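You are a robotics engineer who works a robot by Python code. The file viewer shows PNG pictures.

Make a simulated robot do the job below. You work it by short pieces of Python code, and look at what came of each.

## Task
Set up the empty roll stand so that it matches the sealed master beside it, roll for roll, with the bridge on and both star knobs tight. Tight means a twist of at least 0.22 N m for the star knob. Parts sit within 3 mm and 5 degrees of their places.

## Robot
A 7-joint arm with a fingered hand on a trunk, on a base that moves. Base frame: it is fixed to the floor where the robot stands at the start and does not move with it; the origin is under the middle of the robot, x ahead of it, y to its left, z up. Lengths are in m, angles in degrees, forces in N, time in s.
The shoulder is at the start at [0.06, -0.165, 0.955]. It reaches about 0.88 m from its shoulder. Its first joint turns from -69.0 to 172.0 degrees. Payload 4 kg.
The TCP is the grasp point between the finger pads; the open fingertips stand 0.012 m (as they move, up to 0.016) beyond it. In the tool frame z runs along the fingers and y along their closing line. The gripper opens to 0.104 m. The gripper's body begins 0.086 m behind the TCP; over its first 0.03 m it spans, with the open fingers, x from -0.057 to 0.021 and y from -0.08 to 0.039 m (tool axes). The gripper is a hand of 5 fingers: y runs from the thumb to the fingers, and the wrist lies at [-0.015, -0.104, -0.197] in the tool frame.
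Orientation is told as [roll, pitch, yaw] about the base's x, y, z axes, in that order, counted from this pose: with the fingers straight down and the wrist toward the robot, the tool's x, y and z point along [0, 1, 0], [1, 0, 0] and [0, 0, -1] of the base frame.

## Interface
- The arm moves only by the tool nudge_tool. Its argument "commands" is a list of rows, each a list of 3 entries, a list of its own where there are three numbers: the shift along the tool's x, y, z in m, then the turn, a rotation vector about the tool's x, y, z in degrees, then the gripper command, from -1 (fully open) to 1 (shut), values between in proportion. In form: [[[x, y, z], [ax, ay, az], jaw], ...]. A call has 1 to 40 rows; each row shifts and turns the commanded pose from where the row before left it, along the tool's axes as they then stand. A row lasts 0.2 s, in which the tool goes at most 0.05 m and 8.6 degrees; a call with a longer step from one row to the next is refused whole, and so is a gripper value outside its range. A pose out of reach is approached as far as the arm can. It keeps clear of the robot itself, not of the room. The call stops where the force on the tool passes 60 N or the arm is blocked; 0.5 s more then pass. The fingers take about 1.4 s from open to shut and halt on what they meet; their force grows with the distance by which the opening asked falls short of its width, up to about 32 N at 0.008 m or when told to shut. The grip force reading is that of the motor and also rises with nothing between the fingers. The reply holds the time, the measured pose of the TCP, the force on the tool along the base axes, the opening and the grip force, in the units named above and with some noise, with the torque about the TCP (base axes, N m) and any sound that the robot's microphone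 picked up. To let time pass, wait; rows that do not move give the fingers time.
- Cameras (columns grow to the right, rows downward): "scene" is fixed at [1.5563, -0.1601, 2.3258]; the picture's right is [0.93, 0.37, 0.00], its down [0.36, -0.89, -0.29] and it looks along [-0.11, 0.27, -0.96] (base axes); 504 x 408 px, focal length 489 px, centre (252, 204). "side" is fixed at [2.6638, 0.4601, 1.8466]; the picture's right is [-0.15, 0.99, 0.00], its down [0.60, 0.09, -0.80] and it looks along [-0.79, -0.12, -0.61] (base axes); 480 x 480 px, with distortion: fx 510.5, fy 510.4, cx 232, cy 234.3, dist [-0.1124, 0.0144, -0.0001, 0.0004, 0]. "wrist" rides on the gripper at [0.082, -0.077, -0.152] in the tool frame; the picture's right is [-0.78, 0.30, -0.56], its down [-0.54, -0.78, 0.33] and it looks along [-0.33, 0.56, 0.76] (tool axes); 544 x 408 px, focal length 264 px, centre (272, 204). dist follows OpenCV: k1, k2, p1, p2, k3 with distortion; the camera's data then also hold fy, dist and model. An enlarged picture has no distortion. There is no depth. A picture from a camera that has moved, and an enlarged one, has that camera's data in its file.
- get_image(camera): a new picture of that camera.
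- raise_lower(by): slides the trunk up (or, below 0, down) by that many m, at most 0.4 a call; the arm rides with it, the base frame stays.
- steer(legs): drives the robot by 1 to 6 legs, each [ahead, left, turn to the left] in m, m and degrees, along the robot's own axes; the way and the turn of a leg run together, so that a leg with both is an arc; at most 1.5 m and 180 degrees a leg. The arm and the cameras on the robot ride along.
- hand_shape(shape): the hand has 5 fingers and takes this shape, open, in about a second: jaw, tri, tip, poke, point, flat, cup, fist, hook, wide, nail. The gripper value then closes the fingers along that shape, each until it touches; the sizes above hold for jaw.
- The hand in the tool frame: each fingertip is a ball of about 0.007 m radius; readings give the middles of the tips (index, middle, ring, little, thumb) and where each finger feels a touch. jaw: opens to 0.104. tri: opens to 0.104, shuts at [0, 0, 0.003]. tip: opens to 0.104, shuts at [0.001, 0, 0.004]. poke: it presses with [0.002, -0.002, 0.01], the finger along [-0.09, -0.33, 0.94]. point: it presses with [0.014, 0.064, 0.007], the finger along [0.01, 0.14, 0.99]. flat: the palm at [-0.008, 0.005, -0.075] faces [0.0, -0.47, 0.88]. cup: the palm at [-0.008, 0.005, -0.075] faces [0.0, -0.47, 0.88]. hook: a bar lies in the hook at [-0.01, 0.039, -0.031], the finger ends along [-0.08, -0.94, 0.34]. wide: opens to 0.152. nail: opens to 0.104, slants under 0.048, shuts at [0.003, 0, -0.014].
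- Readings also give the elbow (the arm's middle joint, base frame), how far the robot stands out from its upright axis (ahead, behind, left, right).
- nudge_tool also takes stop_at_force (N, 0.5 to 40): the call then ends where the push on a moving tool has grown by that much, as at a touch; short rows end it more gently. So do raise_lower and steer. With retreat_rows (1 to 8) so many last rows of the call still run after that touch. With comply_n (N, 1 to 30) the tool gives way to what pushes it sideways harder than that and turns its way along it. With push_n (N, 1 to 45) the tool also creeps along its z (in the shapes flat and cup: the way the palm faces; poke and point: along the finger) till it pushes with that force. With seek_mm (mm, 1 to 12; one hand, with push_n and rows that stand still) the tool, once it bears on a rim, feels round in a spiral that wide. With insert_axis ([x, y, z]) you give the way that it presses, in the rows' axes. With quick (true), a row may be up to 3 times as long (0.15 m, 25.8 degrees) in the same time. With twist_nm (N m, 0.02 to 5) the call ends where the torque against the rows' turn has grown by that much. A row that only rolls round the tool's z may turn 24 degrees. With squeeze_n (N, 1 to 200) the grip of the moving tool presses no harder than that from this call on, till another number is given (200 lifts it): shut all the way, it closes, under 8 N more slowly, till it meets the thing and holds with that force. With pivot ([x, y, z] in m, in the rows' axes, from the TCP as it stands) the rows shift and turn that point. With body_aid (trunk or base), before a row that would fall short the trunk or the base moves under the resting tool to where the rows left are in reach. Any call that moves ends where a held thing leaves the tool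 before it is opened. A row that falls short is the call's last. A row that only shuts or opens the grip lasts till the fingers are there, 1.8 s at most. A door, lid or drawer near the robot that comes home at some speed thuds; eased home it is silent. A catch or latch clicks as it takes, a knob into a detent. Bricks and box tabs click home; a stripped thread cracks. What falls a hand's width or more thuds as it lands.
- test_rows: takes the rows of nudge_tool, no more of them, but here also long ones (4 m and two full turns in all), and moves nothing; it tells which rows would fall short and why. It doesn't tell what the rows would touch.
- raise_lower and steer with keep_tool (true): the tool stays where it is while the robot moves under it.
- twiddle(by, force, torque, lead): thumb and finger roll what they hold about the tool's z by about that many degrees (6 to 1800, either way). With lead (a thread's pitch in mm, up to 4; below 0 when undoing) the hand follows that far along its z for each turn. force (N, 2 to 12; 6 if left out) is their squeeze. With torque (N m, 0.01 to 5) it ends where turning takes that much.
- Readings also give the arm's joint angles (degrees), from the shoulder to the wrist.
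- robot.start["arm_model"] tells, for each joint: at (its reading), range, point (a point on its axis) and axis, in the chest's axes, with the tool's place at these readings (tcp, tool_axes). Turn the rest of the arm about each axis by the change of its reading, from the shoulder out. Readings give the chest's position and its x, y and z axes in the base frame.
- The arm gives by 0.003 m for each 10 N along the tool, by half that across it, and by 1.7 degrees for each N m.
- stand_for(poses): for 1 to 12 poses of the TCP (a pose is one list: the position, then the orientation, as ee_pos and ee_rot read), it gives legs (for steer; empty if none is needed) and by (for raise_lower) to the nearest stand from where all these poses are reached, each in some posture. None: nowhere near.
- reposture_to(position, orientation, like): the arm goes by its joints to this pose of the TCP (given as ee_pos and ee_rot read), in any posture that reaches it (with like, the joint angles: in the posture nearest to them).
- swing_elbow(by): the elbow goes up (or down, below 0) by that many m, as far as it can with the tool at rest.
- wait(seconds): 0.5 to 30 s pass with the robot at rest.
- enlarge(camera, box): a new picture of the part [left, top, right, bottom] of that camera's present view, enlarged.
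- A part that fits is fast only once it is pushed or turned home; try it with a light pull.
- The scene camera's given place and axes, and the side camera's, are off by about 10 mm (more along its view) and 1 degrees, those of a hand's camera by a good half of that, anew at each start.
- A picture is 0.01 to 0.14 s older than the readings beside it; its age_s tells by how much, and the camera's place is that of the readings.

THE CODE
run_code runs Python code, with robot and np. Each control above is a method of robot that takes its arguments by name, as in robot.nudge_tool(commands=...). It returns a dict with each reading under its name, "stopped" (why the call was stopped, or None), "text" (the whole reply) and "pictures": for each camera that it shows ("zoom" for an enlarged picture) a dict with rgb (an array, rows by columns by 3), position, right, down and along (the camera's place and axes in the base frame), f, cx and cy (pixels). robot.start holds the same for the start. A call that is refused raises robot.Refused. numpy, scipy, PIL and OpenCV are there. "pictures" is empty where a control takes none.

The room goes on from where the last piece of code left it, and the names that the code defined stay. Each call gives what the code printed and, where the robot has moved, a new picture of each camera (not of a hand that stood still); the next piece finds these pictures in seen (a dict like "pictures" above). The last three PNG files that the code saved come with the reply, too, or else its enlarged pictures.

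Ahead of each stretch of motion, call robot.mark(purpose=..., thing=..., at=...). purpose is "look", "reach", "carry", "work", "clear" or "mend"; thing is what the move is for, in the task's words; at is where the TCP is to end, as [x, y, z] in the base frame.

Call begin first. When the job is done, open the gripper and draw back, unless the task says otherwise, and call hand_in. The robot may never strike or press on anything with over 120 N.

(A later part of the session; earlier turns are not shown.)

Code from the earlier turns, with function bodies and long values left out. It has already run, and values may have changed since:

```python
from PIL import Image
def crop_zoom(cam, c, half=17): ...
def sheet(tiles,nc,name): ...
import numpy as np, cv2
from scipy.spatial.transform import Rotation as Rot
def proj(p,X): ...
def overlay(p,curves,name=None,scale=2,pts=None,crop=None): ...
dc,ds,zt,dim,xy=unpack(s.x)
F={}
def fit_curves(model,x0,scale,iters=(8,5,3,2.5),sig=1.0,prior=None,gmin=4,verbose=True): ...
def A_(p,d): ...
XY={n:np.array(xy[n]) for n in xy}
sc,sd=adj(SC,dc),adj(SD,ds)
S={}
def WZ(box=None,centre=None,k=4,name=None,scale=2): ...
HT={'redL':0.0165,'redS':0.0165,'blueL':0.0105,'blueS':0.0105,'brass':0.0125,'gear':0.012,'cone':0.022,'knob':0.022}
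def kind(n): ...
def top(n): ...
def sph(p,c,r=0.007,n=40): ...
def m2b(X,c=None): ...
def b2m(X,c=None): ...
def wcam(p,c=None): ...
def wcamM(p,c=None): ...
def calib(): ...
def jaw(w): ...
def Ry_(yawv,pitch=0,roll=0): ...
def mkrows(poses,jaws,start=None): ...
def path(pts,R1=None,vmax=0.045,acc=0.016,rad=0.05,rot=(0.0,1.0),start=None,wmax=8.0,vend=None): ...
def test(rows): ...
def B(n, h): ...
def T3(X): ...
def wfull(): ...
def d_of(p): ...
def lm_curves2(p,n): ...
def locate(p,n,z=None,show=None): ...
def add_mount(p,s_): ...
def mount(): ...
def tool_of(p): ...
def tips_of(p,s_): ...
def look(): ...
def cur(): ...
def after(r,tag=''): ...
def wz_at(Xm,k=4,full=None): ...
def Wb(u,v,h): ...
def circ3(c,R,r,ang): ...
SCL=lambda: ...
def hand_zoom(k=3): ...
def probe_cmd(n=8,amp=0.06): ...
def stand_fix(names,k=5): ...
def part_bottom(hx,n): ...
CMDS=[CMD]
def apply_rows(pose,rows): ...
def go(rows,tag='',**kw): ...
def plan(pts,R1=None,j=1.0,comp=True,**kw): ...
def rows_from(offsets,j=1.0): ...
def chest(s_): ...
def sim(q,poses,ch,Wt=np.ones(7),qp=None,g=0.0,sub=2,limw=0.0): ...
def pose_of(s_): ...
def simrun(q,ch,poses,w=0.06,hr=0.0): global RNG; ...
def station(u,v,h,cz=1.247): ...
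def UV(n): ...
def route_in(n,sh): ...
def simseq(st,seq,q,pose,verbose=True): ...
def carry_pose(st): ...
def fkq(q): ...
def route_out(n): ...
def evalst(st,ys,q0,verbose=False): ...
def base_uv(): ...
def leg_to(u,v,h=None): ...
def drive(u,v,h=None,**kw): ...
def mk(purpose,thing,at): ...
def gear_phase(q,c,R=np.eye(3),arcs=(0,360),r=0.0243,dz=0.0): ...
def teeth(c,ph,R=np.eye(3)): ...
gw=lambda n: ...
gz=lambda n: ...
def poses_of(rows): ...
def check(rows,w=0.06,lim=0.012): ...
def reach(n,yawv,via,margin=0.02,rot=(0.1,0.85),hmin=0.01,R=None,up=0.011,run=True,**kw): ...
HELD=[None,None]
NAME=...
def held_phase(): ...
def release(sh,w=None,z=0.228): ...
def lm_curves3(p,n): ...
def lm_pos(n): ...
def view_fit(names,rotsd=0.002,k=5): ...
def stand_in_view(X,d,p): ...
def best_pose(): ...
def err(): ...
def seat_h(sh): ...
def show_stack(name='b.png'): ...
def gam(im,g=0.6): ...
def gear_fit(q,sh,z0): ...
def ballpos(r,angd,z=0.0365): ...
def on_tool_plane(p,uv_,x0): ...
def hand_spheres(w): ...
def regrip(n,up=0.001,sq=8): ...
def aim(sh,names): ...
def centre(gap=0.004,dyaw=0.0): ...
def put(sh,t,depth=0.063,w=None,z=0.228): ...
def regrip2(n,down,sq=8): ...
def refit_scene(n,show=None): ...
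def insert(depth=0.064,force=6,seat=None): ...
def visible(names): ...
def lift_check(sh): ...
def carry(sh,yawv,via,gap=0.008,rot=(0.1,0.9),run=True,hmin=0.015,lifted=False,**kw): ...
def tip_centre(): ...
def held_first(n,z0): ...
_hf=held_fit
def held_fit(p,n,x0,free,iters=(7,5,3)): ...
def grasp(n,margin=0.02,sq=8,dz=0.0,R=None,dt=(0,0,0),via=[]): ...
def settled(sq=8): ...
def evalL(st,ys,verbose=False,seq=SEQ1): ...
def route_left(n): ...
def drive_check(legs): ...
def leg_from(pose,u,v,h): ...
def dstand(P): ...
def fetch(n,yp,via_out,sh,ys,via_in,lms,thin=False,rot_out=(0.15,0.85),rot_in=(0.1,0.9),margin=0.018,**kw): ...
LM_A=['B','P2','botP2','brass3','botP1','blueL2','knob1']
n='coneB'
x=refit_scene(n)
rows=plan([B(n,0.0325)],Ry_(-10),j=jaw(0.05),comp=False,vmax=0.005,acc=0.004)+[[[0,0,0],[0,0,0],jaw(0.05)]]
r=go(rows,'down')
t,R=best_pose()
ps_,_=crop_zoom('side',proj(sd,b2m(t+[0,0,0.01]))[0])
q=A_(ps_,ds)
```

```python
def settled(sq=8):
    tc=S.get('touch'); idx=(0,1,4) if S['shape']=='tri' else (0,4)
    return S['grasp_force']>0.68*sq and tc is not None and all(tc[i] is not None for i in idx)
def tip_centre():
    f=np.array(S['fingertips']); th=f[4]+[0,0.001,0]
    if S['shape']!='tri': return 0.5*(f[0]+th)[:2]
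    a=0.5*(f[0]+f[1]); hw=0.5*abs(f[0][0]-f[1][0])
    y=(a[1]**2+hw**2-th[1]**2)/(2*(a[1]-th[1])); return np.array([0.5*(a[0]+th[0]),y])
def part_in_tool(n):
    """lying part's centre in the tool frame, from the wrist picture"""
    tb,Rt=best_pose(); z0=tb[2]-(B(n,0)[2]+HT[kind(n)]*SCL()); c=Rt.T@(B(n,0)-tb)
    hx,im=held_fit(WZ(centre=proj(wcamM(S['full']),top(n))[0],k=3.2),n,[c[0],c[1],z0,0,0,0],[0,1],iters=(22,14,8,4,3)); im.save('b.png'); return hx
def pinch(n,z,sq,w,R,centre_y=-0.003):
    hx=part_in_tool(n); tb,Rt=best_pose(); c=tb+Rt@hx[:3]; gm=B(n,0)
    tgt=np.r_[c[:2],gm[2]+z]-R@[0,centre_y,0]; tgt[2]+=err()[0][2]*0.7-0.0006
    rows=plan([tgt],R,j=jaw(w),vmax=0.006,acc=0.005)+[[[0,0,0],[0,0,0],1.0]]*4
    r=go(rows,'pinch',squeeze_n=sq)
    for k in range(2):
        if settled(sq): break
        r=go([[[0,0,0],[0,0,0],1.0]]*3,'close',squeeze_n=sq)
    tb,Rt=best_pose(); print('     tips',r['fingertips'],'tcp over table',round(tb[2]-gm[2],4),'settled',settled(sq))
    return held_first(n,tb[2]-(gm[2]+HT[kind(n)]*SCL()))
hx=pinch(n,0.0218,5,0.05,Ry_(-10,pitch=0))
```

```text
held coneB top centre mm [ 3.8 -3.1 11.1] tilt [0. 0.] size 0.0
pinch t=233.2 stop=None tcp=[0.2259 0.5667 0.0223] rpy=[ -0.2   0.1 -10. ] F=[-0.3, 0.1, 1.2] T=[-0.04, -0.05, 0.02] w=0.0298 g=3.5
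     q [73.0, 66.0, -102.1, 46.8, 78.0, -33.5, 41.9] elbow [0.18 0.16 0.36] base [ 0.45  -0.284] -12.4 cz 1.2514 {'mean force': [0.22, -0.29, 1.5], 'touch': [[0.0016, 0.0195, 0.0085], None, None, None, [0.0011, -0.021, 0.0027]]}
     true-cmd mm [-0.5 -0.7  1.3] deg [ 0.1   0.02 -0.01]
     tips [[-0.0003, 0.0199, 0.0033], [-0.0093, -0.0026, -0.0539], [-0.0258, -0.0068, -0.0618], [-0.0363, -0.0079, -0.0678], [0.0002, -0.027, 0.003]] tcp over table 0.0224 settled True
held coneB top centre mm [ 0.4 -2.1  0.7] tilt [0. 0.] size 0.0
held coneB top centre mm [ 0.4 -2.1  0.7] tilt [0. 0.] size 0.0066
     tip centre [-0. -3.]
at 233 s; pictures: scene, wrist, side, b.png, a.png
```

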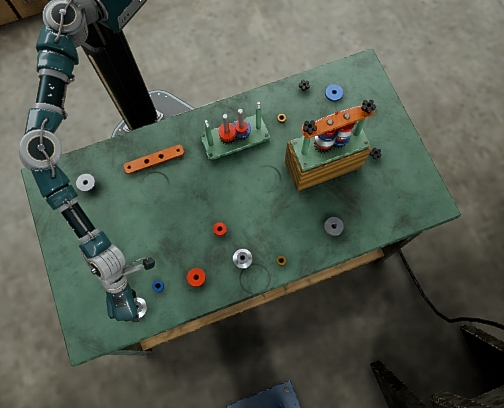

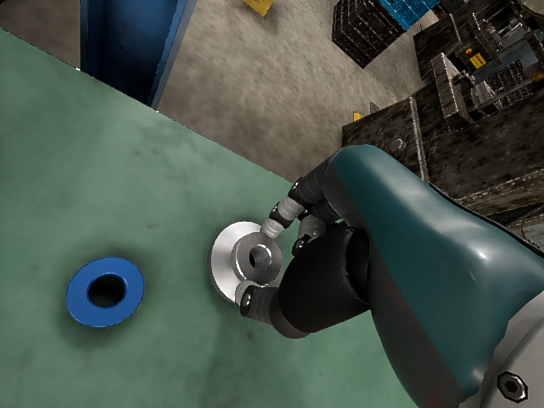

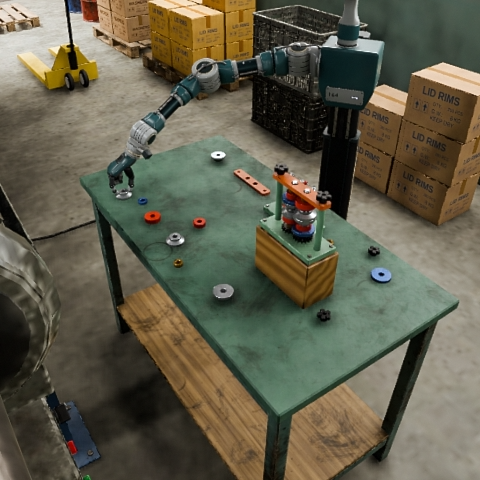

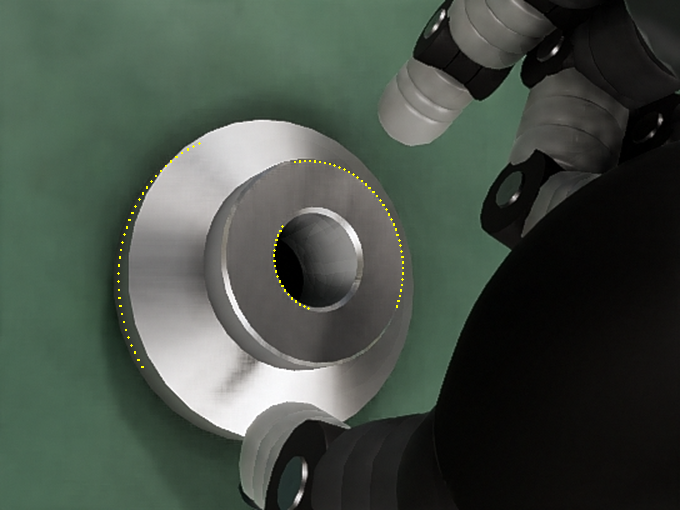

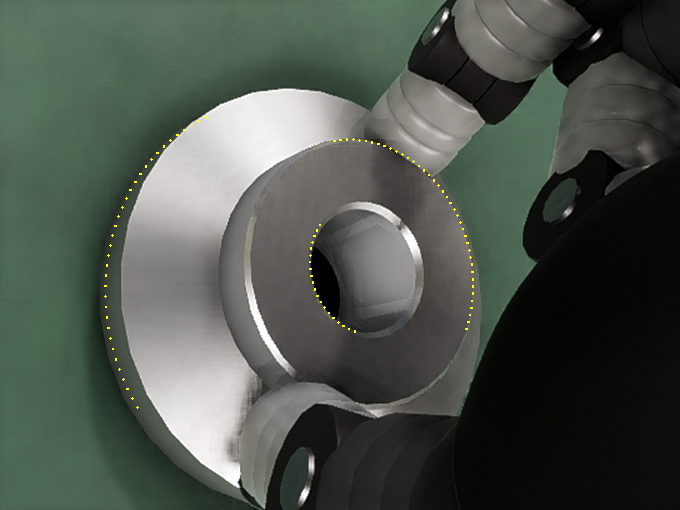

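```python
r=go([[[0,0,0],[0,0,0],1.0]]*3,'close',squeeze_n=5); print(r['fingertips'])
print(lift_check('A')); print(S.get('touch'))
```

```text
close t=234.0 stop=None tcp=[0.2256 0.5667 0.0223] rpy=[ -0.3   0.1 -10. ] F=[-0.4, -0.4, 2.1] T=[-0.1, -0.04, 0.01] w=0.031 g=2.9
     q [73.0, 66.0, -102.1, 46.8, 77.9, -33.5, 42.0] elbow [0.18 0.16 0.36] base [ 0.45  -0.284] -12.4 cz 1.2514 {'mean force': [-0.07, -0.3, 1.75], 'touch': [[0.0018, 0.0198, 0.0077], None, None, None, [0.0004, -0.021, 0.0035]]}
     true-cmd mm [-0.7 -0.9  1.2] deg [ 0.1   0.03 -0.08]
[[-0.0003, 0.0199, 0.0033], [-0.0074, -0.0043, -0.0535], [-0.0244, -0.0059, -0.0611], [-0.0362, -0.0066, -0.0665], [0.0002, -0.027, 0.003]]
lift t=235.5 stop=stopped in row 4: the held thing left the tool; the commanded pose is now the measured one tcp=[0.227  0.5667 0.0343] rpy=[ -0.3   0.3 -10. ] F=[1.0, -0.2, -0.8] T=[0.01, 0.0, 0.0] w=0.0166 g=0.0
     q [74.5, 67.0, -101.5, 48.3, 77.0, -35.3, 41.8] elbow [0.18 0.16 0.36] base [ 0.45  -0.284] -12.4 cz 1.2514 {'stopped in row 4': 'the held thing left the tool; the commanded pose is now the measured one'}
cmd-true mm [ 0.8 -0.8  1. ] deg [-0.13 -0.12  0.08] rms 1.56 7
     true-cmd mm [-0.6  0.2 -0.4] deg [ 0.1  -0.02 -0.06]
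False
None
at 236 s; pictures: scene, wrist, side
```

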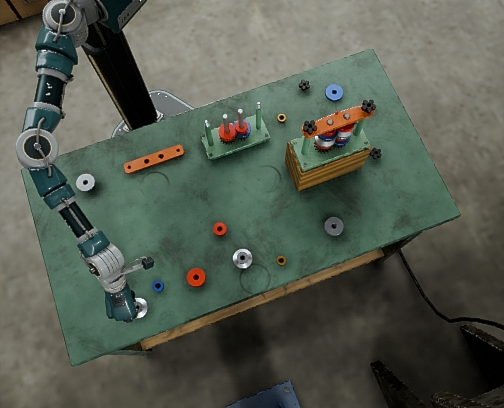

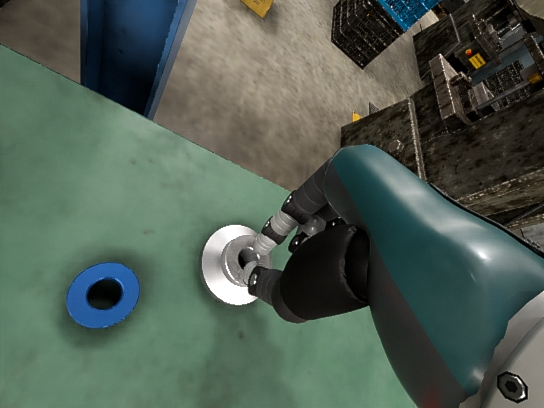

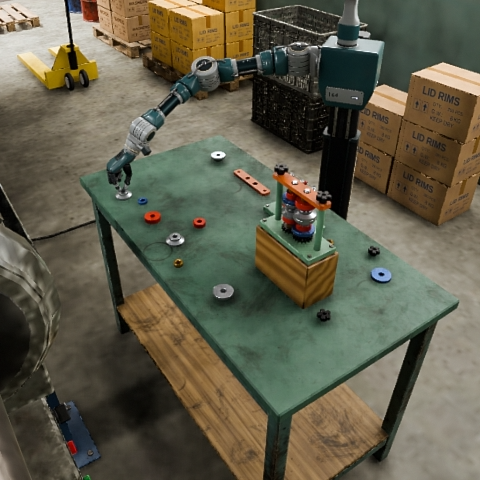

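```python
mk('mend',NAME[n],B(n,0.022))
r=go([[[0,0,0],[0,0,0],jaw(0.048)]],'open')
hx=pinch(n,0.0216,14,0.048,Ry_(-10,pitch=-1.5))
```

```text
open t=237.0 stop=None tcp=[0.2271 0.5668 0.0342] rpy=[ -0.3   0.3 -10. ] F=[0.2, 0.3, 0.4] T=[0.03, 0.03, 0.01] w=0.0476 g=0.0
     q [74.5, 67.0, -101.5, 48.3, 77.0, -35.3, 41.8] elbow [0.18 0.16 0.36] base [ 0.45  -0.284] -12.4 cz 1.2514 {'mean force': [-0.04, -0.13, 0.02]}
     true-cmd mm [-0.5  0.2 -0.5] deg [ 0.1  -0.02 -0.  ]
held coneB top centre mm [ 2.4 -2.5 12.7] tilt [0. 0.] size 0.0
pinch t=240.2 stop=None tcp=[0.2287 0.5697 0.0217] rpy=[-0.1 -1.5 -9.9] F=[0.2, -1.0, 2.0] T=[-0.01, -0.03, -0.01] w=0.0299 g=12.7
     q [72.6, 66.4, -102.0, 48.2, 74.3, -32.1, 45.7] elbow [0.18 0.16 0.35] base [ 0.45  -0.284] -12.4 cz 1.2514 {'mean force': [-0.25, -0.37, 0.8], 'touch': [[0.0008, 0.0159, 0.0055], None, None, None, [0.0, -0.0217, 0.0041]]}
     true-cmd mm [ 0.4 -0.9 -0.2] deg [0.   0.01 0.08]
     tips [[0.0006, 0.0192, 0.0045], [-0.0081, -0.003, -0.0577], [-0.0247, -0.0055, -0.0632], [-0.0366, -0.0059, -0.0701], [-0.0001, -0.0272, 0.003]] tcp over table 0.0211 settled True
held coneB top centre mm [ 0.5 -3.1 -0.7] tilt [0. 0.] size 0.0
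held coneB top centre mm [ 0.5 -3.1 -0.7] tilt [0. 0.] size 0.0003
     tip centre [ 0.2 -3.5]
at 240 s; pictures: scene, wrist, side, b.png, a.png
```

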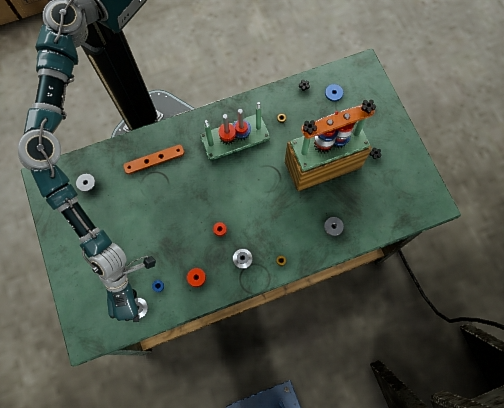

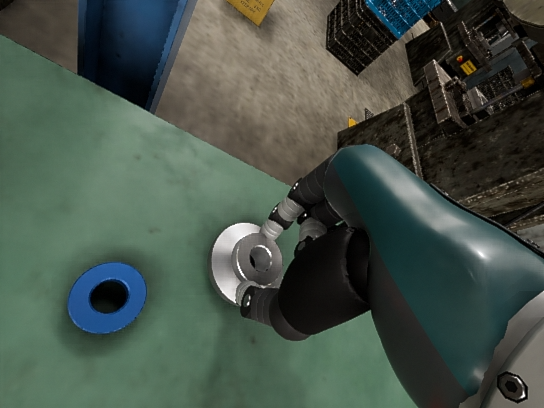

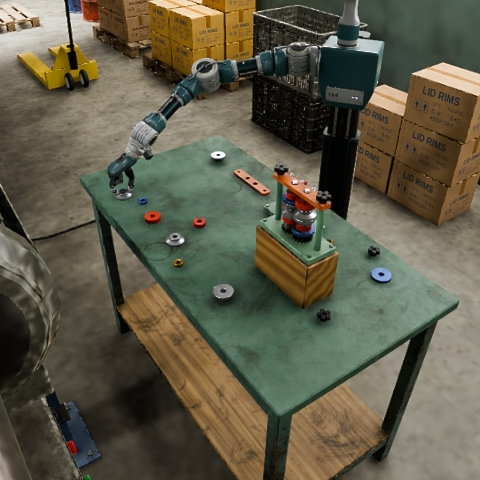

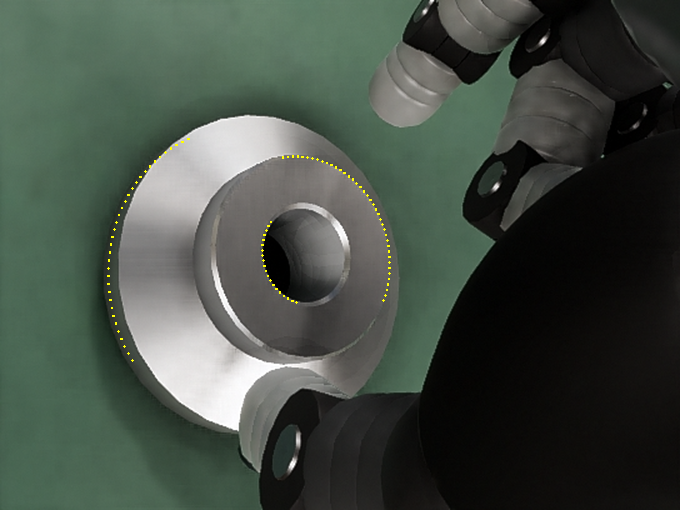

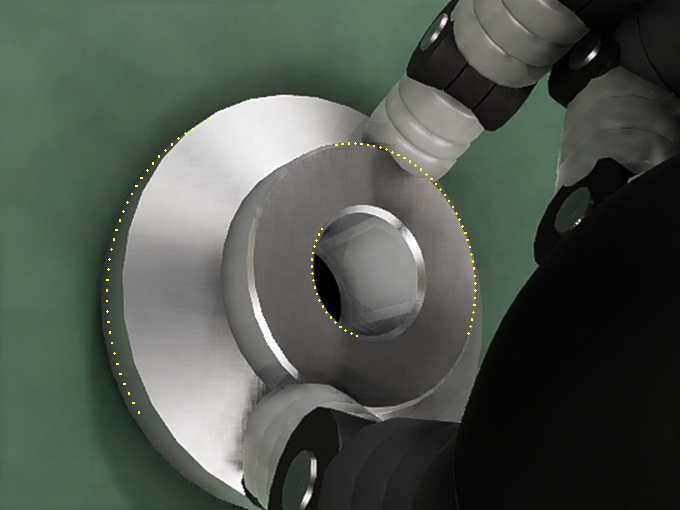

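```python
import inspect
ok=lift_check('A'); print(ok)
```

```text
lift t=241.4 stop=None tcp=[0.23   0.5714 0.0365] rpy=[-0.1 -1.6 -9.9] F=[0.3, -0.1, -3.1] T=[0.02, -0.02, 0.0] w=0.0292 g=13.9
     q [74.5, 67.9, -101.4, 50.6, 72.8, -34.3, 46.0] elbow [0.17 0.16 0.36] base [ 0.45  -0.284] -12.4 cz 1.2514 {'touch': [[0.001, 0.0149, 0.0031], None, None, None, [0.0019, -0.0213, 0.0024]]}
     true-cmd mm [ 1.7 -1.   0.6] deg [-0.02  0.03  0.13]
held coneB top centre mm [ 2.  -2.8 -0.7] tilt [-5.9  0.1] size -0.0486
[[0.0006, 0.0192, 0.0045], [-0.0081, -0.0035, -0.0595], [-0.0255, -0.0056, -0.0664], [-0.0369, -0.005, -0.0707], [-0.0001, -0.026, 0.0033]]
False
at 241 s; pictures: scene, wrist, side, b.png
```

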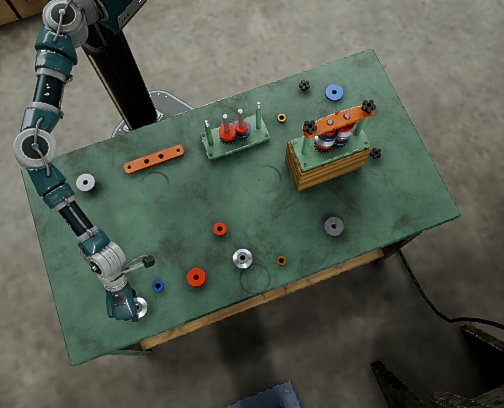

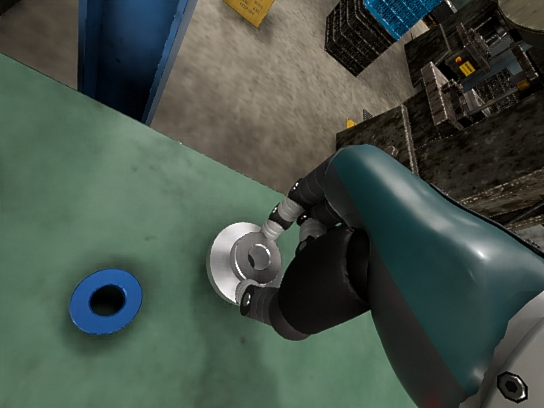

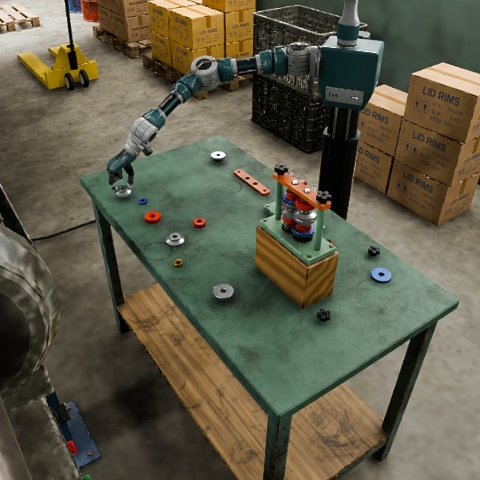

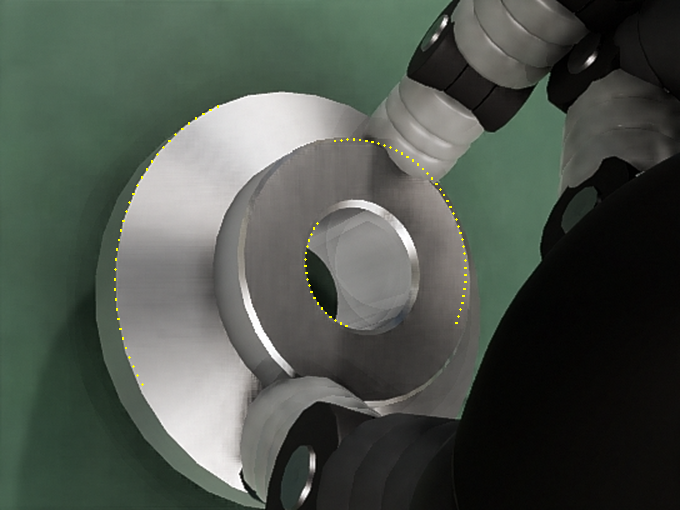

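```python
pz=hand_zoom(5); Image.fromarray(pz['rgb']).resize((1088,816),Image.LANCZOS).save('c.png')
```

```text
at 241 s; pictures: c.png
```

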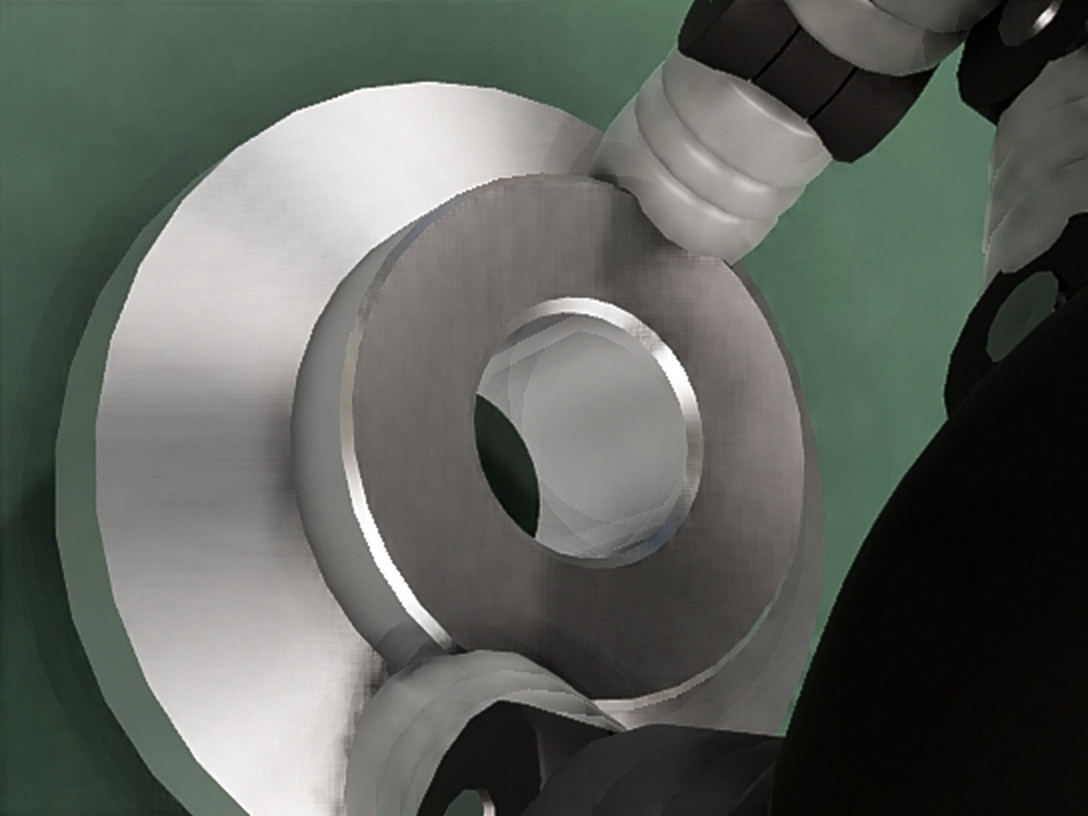

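```python
_hf_old=_hf
def cone_fit(p,n,x0,free,iters=(7,5,3),extra=False):
    q=wcam(p); t,R=tool_of(p); camT=R.T@(q['position']-t); a0=np.arctan2(camT[1],camT[0]); x0=np.array(x0,float)
    def fullx(y): x=x0.copy(); x[free]=y; return x
    def model(y):
        x=fullx(y); k=SCL()*(1+x[5]); h=0.022*k
        Rp=R@Rot.from_rotvec([x[3],x[4],0]).as_matrix(); c=t+R@x[:3]; o=[]; A=lambda a,b,m:a0+np.radians(np.linspace(a,b,m))
        o.append(circ3(c,Rp,0.0090*k,A(-55,55,20)))
        o.append(circ3(c+Rp@[0,0,0.0005],Rp,0.018*k-0.0001,A(140,225,30)))
        o.append(circ3(c+Rp@[0,0,h-0.0003],Rp,0.029*k,A(-15,50,30)))
        o.append(circ3(c+Rp@[0,0,h-LAND*k],Rp,0.029*k,A(-15,125,50)))
        o.append(circ3(c+Rp@[0,0,HUB*k],Rp,0.018*k,A(-10,60,25)))
        return [(q,C) for C in o]
    y=fit_curves(model,x0[free],0.001,iters=iters,gmin=2,verbose=True); x=fullx(y)
    im=overlay(q,[C for _,C in model(y)],scale=1.25)
    print('held',n,'top centre mm',(x[:3]*1000).round(1),'tilt',np.degrees(x[3:5]).round(1),'size',round(x[5],4)); return x,im
LAND=0.0075; HUB=0.0075
pz=hand_zoom(3.5)
_,im0=cone_fit(pz,'coneB',HELD[1],[0,1],iters=(1,))
x,im=cone_fit(pz,'coneB',HELD[1],[0,1,3,4,5],iters=(6,4,3))
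sheet([im0,im],2,'a.png')
```

```text
fit med res 0.2 n 45 / 155
held coneB top centre mm [ 0.5 -3.2 -0.7] tilt [0. 0.] size 0.0003
fit med res 0.27 n 90 / 155
held coneB top centre mm [ 1.6 -2.9 -0.7] tilt [1.8 0.1] size 0.007
at 241 s; pictures: a.png
```

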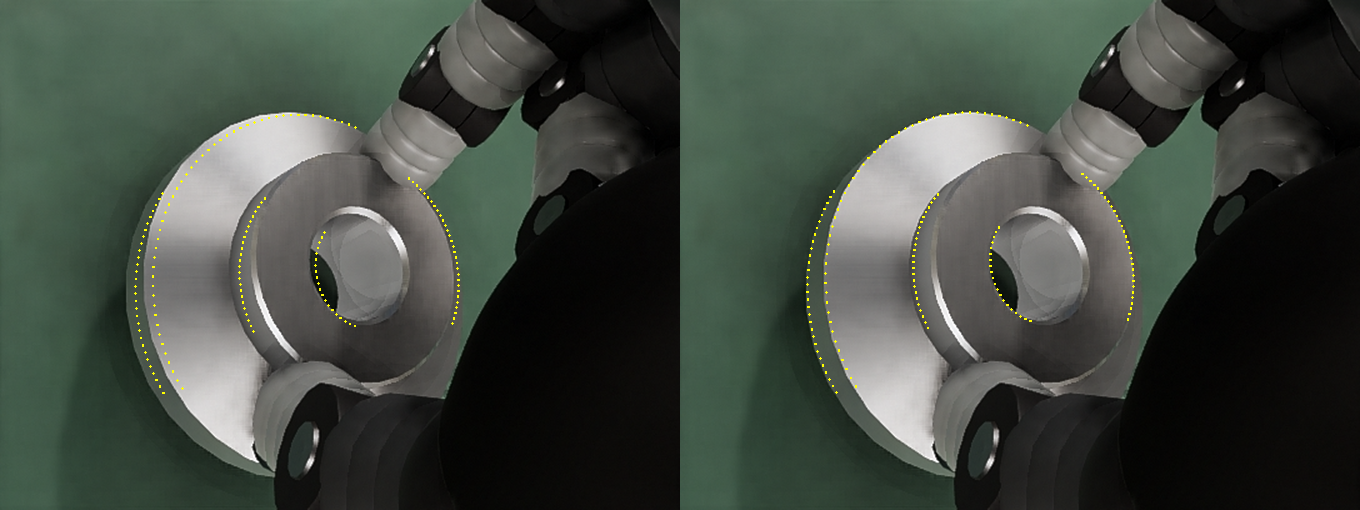

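```python
def _hf(p,n,x0,free,iters=(14,8,5,3)):
    if n in('coneB','coneC'): return cone_fit(p,n,x0,free,iters)
    return _hf_old(p,n,x0,free,iters)
HELD[1]=x
def carry(sh,yawv,via,gap=0.008,rot=(0.1,0.9),run=True,hmin=0.015,lifted=False,pitch=0.0,roll=0.0,**kw):
    n,hx=HELD; R=Ry_(yawv,pitch=pitch,roll=roll); bot=hx[:3]+Rot.from_rotvec([hx[3],hx[4],0]).as_matrix()@[0,0,HT[kind(n)]*SCL()]
    extra=max(0,0.011-bot[2])
    hov=m2b(F[sh])+[0,0,gap+extra]-R@bot
    mk('carry',NAME[n],m2b(F[sh])-[0,0,0.06 if S['shape']=='tri' else 0.017])
    c,Rc=CMDS[0]; lift=[] if lifted else rows_from([[0,0,0.002],[0,0,0.006]])
    st=(c+[0,0,0 if lifted else 0.006],Rc); ps=path(via+[hov+[0,0,0.028],hov],R,start=st,rad=0.1,rot=rot,**kw)
    rows=lift+mkrows(ps,[1.0]*len(ps),start=st)
    ok,res=check(rows,gw(n))
    if run and ok and res['handM']>hmin:
        r=go(rows,'carry'); return None if r['stopped'] else r
    print('NOT RUN')
Rp=Ry_(35,pitch=-1.5)@Rot.from_rotvec([x[3],x[4],0]).as_matrix(); print('axis',np.degrees(Rp[:2,2]))
print([T3(p)[0] for p in route_left('coneB')])
r=carry('A',35,route_left('coneB')[::-1],lifted=True,pitch=-1.5,vmax=0.035,acc=0.011)
if r: aim('A',LM_A)
```

```text
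axis [-0.2257  0.1641]
[array([0.4909, 0.316 , 0.228 ]), array([0.2236, 0.5662, 0.1216])]
sim [ 93.  46. -95. 130.  51. -84.  88.] [0.3  0.21 0.42] {'armM': 0.295, 'armS': 0.188, 'handM': 0.157, 'handS': 0.021, 'err': 0.0, 'tab': 0.2, 'dq': 8.537}
23 rows: every row is in reach
carry t=246.5 stop=None tcp=[0.6684 0.1521 0.2003] rpy=[ 0.  -1.6 35. ] F=[-0.5, 0.0, 1.0] T=[-0.01, 0.01, 0.0] w=0.0229 g=13.5
     q [86.7, 46.2, -92.4, 130.2, 46.4, -85.0, 87.1] elbow [0.3  0.21 0.42] base [ 0.45  -0.284] -12.4 cz 1.2743 
     true-cmd mm [-1.8  0.3 -0.3] deg [-0.03 -0.17 -0.01]
fit med res 0.55 n 32 / 155
held coneB top centre mm [ 1.3 -3.  -0.7] tilt [-4.6  5.4] size -0.0082
['B', 'P2', 'botP2', 'brass3', 'botP1']
fit med res 0.53 n 261 / 304
3dof [ 1.1 -0.4 -0.1] 6dof [ 1.1 -0.4 -0.2] [-0.07  0.    0.12]
shaft top - part bottom mm [-2.6 -0.5 -7.1] axis tilt deg [7.2 3.9]
at 249 s; pictures: scene, wrist, side, a.png
```

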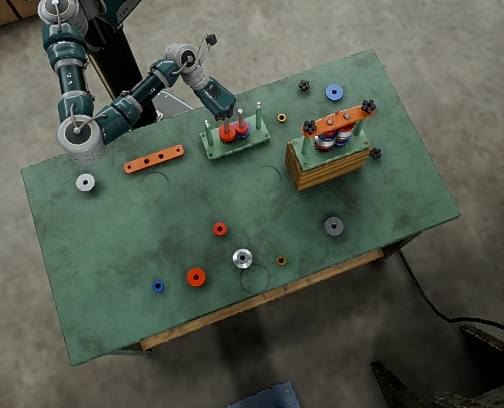

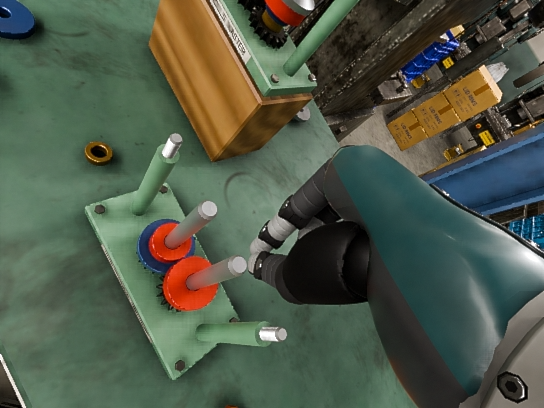

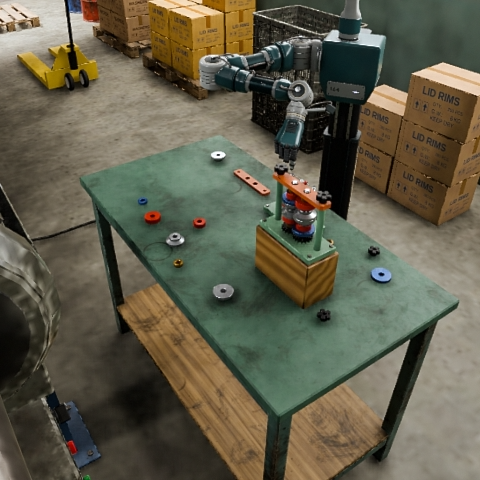

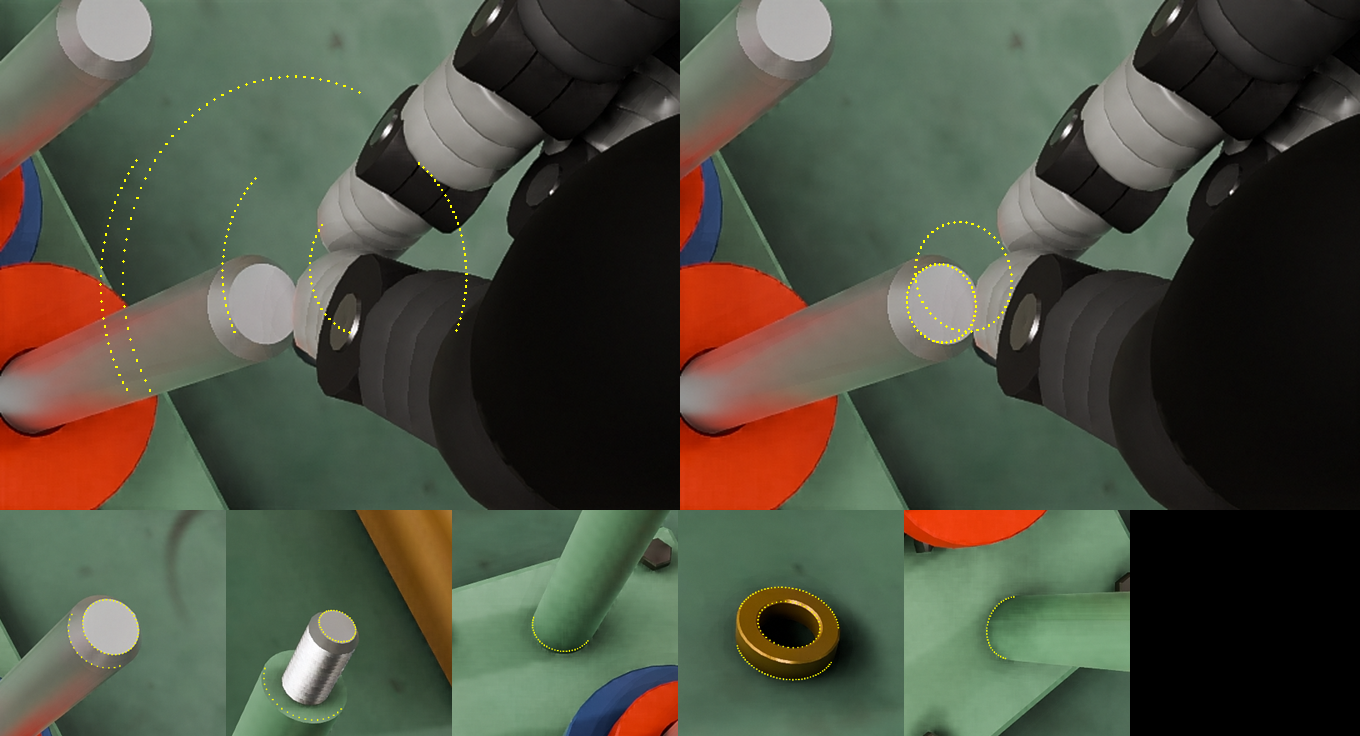

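```python
print(r['text']); print(r['pictures'].keys())
Image.fromarray(S['full']['rgb']).resize((1088,816),Image.LANCZOS).save('a.png')
ims=[Image.fromarray(p['rgb']) for p in r['pictures'].values()]
if ims:
    Sx=Image.new('RGB',(sum(i.width for i in ims),480)); x0=0
    for i in ims: Sx.paste(i,(x0,0)); x0+=i.width
    Sx.save('b.png')
p=robot.enlarge(camera='scene',box=[80,20,332,224])['pictures']['zoom']; Image.fromarray(p['rgb']).resize((1008,816),Image.LANCZOS).save('c.png')
```

```text
clock: 246.5
ee_pos: [1.228, 0.4342, 1.0497]
ee_rot: [0.0, -1.8, -12.8]
wrist_force: [-0.5, 0.0, 1.0]
wrist_torque: [-0.01, 0.01, 0.0]
gripper_width: 0.0229
grasp_force: 13.5
shape: tip
fingertips: [[0.0038, 0.0022, -0.0014], [-0.0081, -0.0035, -0.0595], [-0.0255, -0.0056, -0.0664], [-0.0369, -0.005, -0.0707], [0.0011, -0.0092, -0.0013]]
joint angles: [86.7, 46.2, -92.4, 130.2, 46.4, -85.0, 87.1]
elbow: [0.998, 0.1505, 1.2613]
joints allow a turn about the tool's z of: [90.0, -240.0]
trunk travel left (down, up): [-0.74, 0.17]
robot x, y, heading: [0.7795, 0.6052, -12.4]
stands out: [0.515, 0.24, 0.24, 0.464]
chest position: [0.7823, 0.6005, 1.2743]
chest axes: [[0.9769, -0.2135, -0.0021], [0.2135, 0.9769, 0.0022], [0.0016, -0.0026, 1.0]]
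dict_keys([])
at 249 s; pictures: a.png, c.png
```

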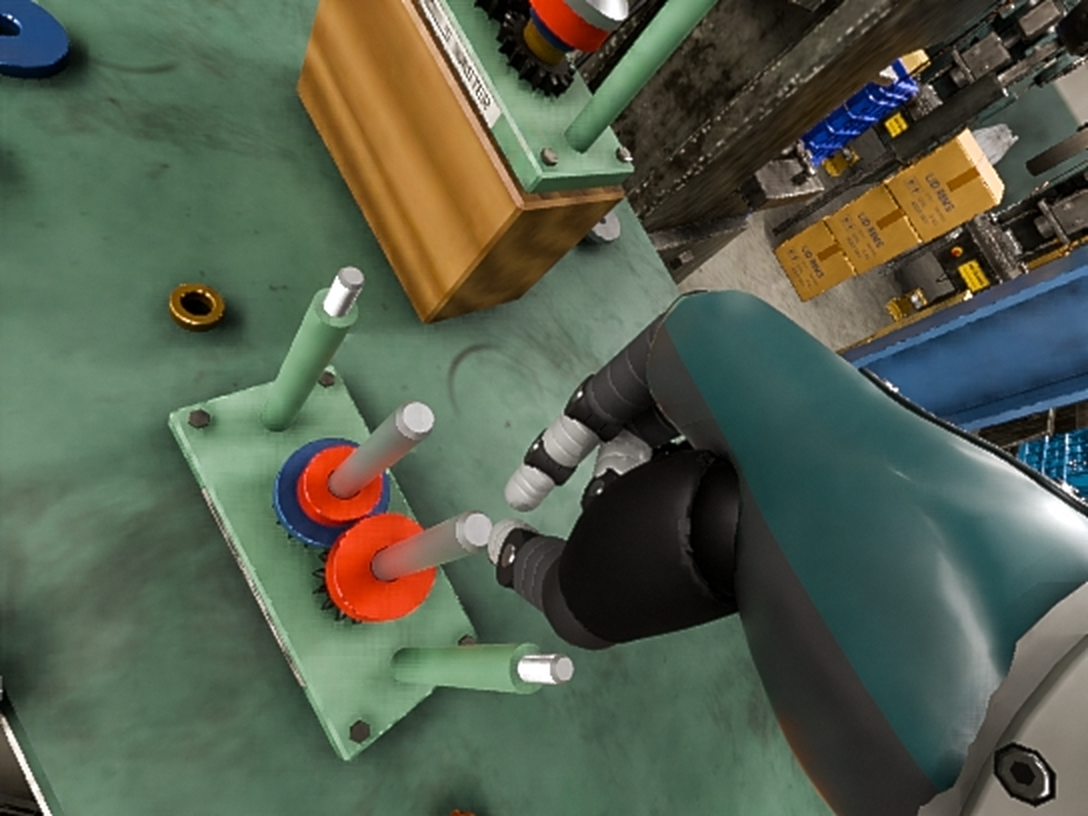

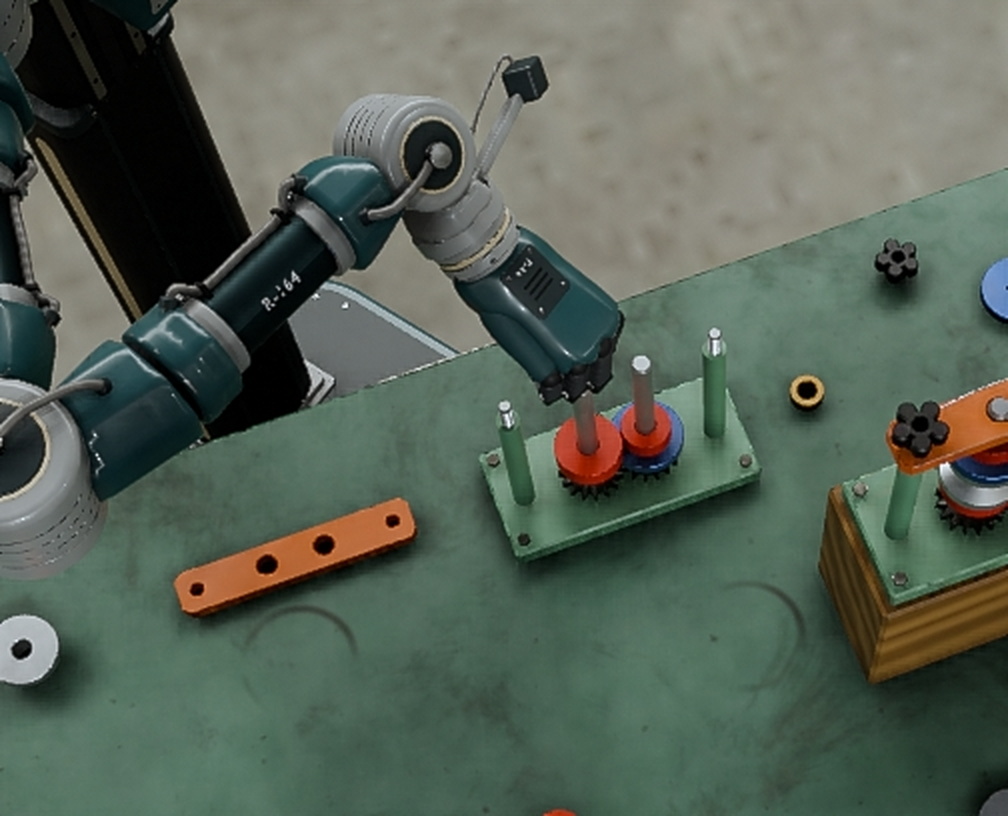

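```python
import cv2
print(robot.start['pictures'].keys())
out=[]
for cam in ('scene','side'):
    a=np.mean([robot.get_image(camera=cam)['pictures'][cam]['rgb'].astype(float) for _ in range(3)],0); b=robot.start['pictures'][cam]['rgb'].astype(float)
    b=b*(np.median(a)/np.median(b)); d=cv2.GaussianBlur(np.abs(a-b).max(2),(0,0),1.0)
    im=np.hstack([a,np.repeat(np.clip(d*4,0,255)[...,None],3,2)]).astype(np.uint8)
    Image.fromarray(im).resize((im.shape[1]*3//2,im.shape[0]*3//2),Image.LANCZOS).save('a.png' if cam=='scene' else 'b.png')
```

```text
dict_keys(['scene', 'wrist', 'side'])
at 249 s; pictures: a.png, b.png
```

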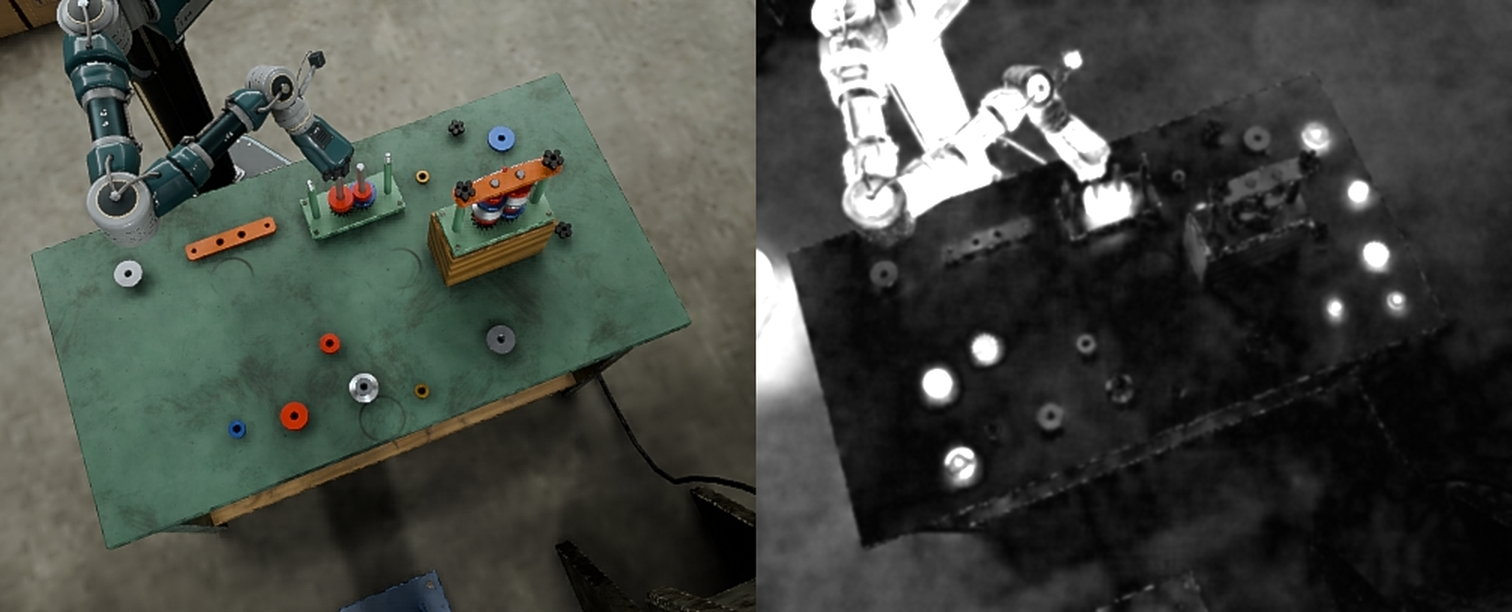

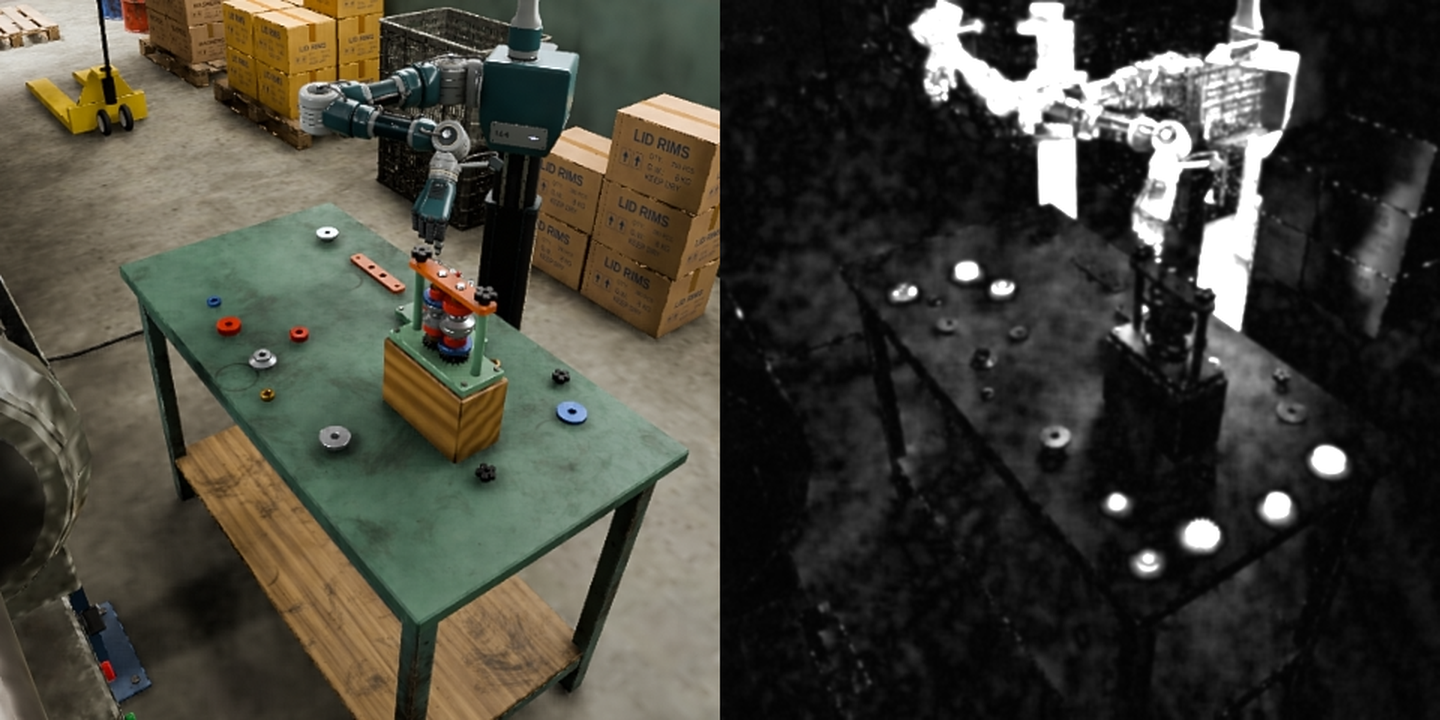

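```python
r=robot.wait(seconds=1.0); print(r['text']); after(r,'wait')
p=robot.enlarge(camera='side',box=[240,200,480,440])['pictures']['zoom']; Image.fromarray(p['rgb']).resize((960,960),Image.LANCZOS).save('a.png')
p=robot.enlarge(camera='scene',box=[150,0,402,204])['pictures']['zoom']; Image.fromarray(p['rgb']).resize((1008,816),Image.LANCZOS).save('b.png')
p=robot.enlarge(camera='side',box=[60,240,300,480])['pictures']['zoom']; Image.fromarray(p['rgb']).resize((960,960),Image.LANCZOS).save('c.png')
```

```text
clock: 249.9
ee_pos: [1.2289, 0.4339, 1.0475]
ee_rot: [0.0, -1.5, -12.8]
wrist_force: [-0.6, -0.1, 0.1]
mean force: [0.03, 0.1, 0.09]
wrist_torque: [0.0, -0.01, -0.02]
gripper_width: 0.0
grasp_force: 13.9
shape: tip
fingertips: [[0.0018, 0.003, 0.0029], [-0.0092, -0.0037, -0.0494], [-0.025, -0.0071, -0.0572], [-0.0362, -0.008, -0.0634], [-0.0017, -0.008, 0.0038]]
joint angles: [86.5, 46.3, -92.4, 130.1, 46.4, -84.9, 87.0]
elbow: [0.9978, 0.1479, 1.2576]
trunk travel left (down, up): [-0.769, 0.141]
robot x, y, heading: [0.7795, 0.6052, -12.4]
stands out: [0.515, 0.24, 0.24, 0.464]
chest position: [0.7827, 0.6002, 1.2742]
chest axes: [[0.977, -0.2134, -0.0024], [0.2134, 0.977, 0.0024], [0.0019, -0.0028, 1.0]]
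wait t=249.9 stop=None tcp=[0.6684 0.1518 0.2004] rpy=[-0.  -1.6 35. ] F=[-0.6, -0.1, 0.1] T=[0.0, -0.01, -0.02] w=0.0 g=13.9
     q [86.5, 46.3, -92.4, 130.1, 46.4, -84.9, 87.0] elbow [0.3  0.21 0.41] base [ 0.45  -0.284] -12.4 cz 1.2742 {'mean force': [0.03, 0.1, 0.09]}
at 253 s; pictures: scene, wrist, side, a.png, b.png, c.png
```

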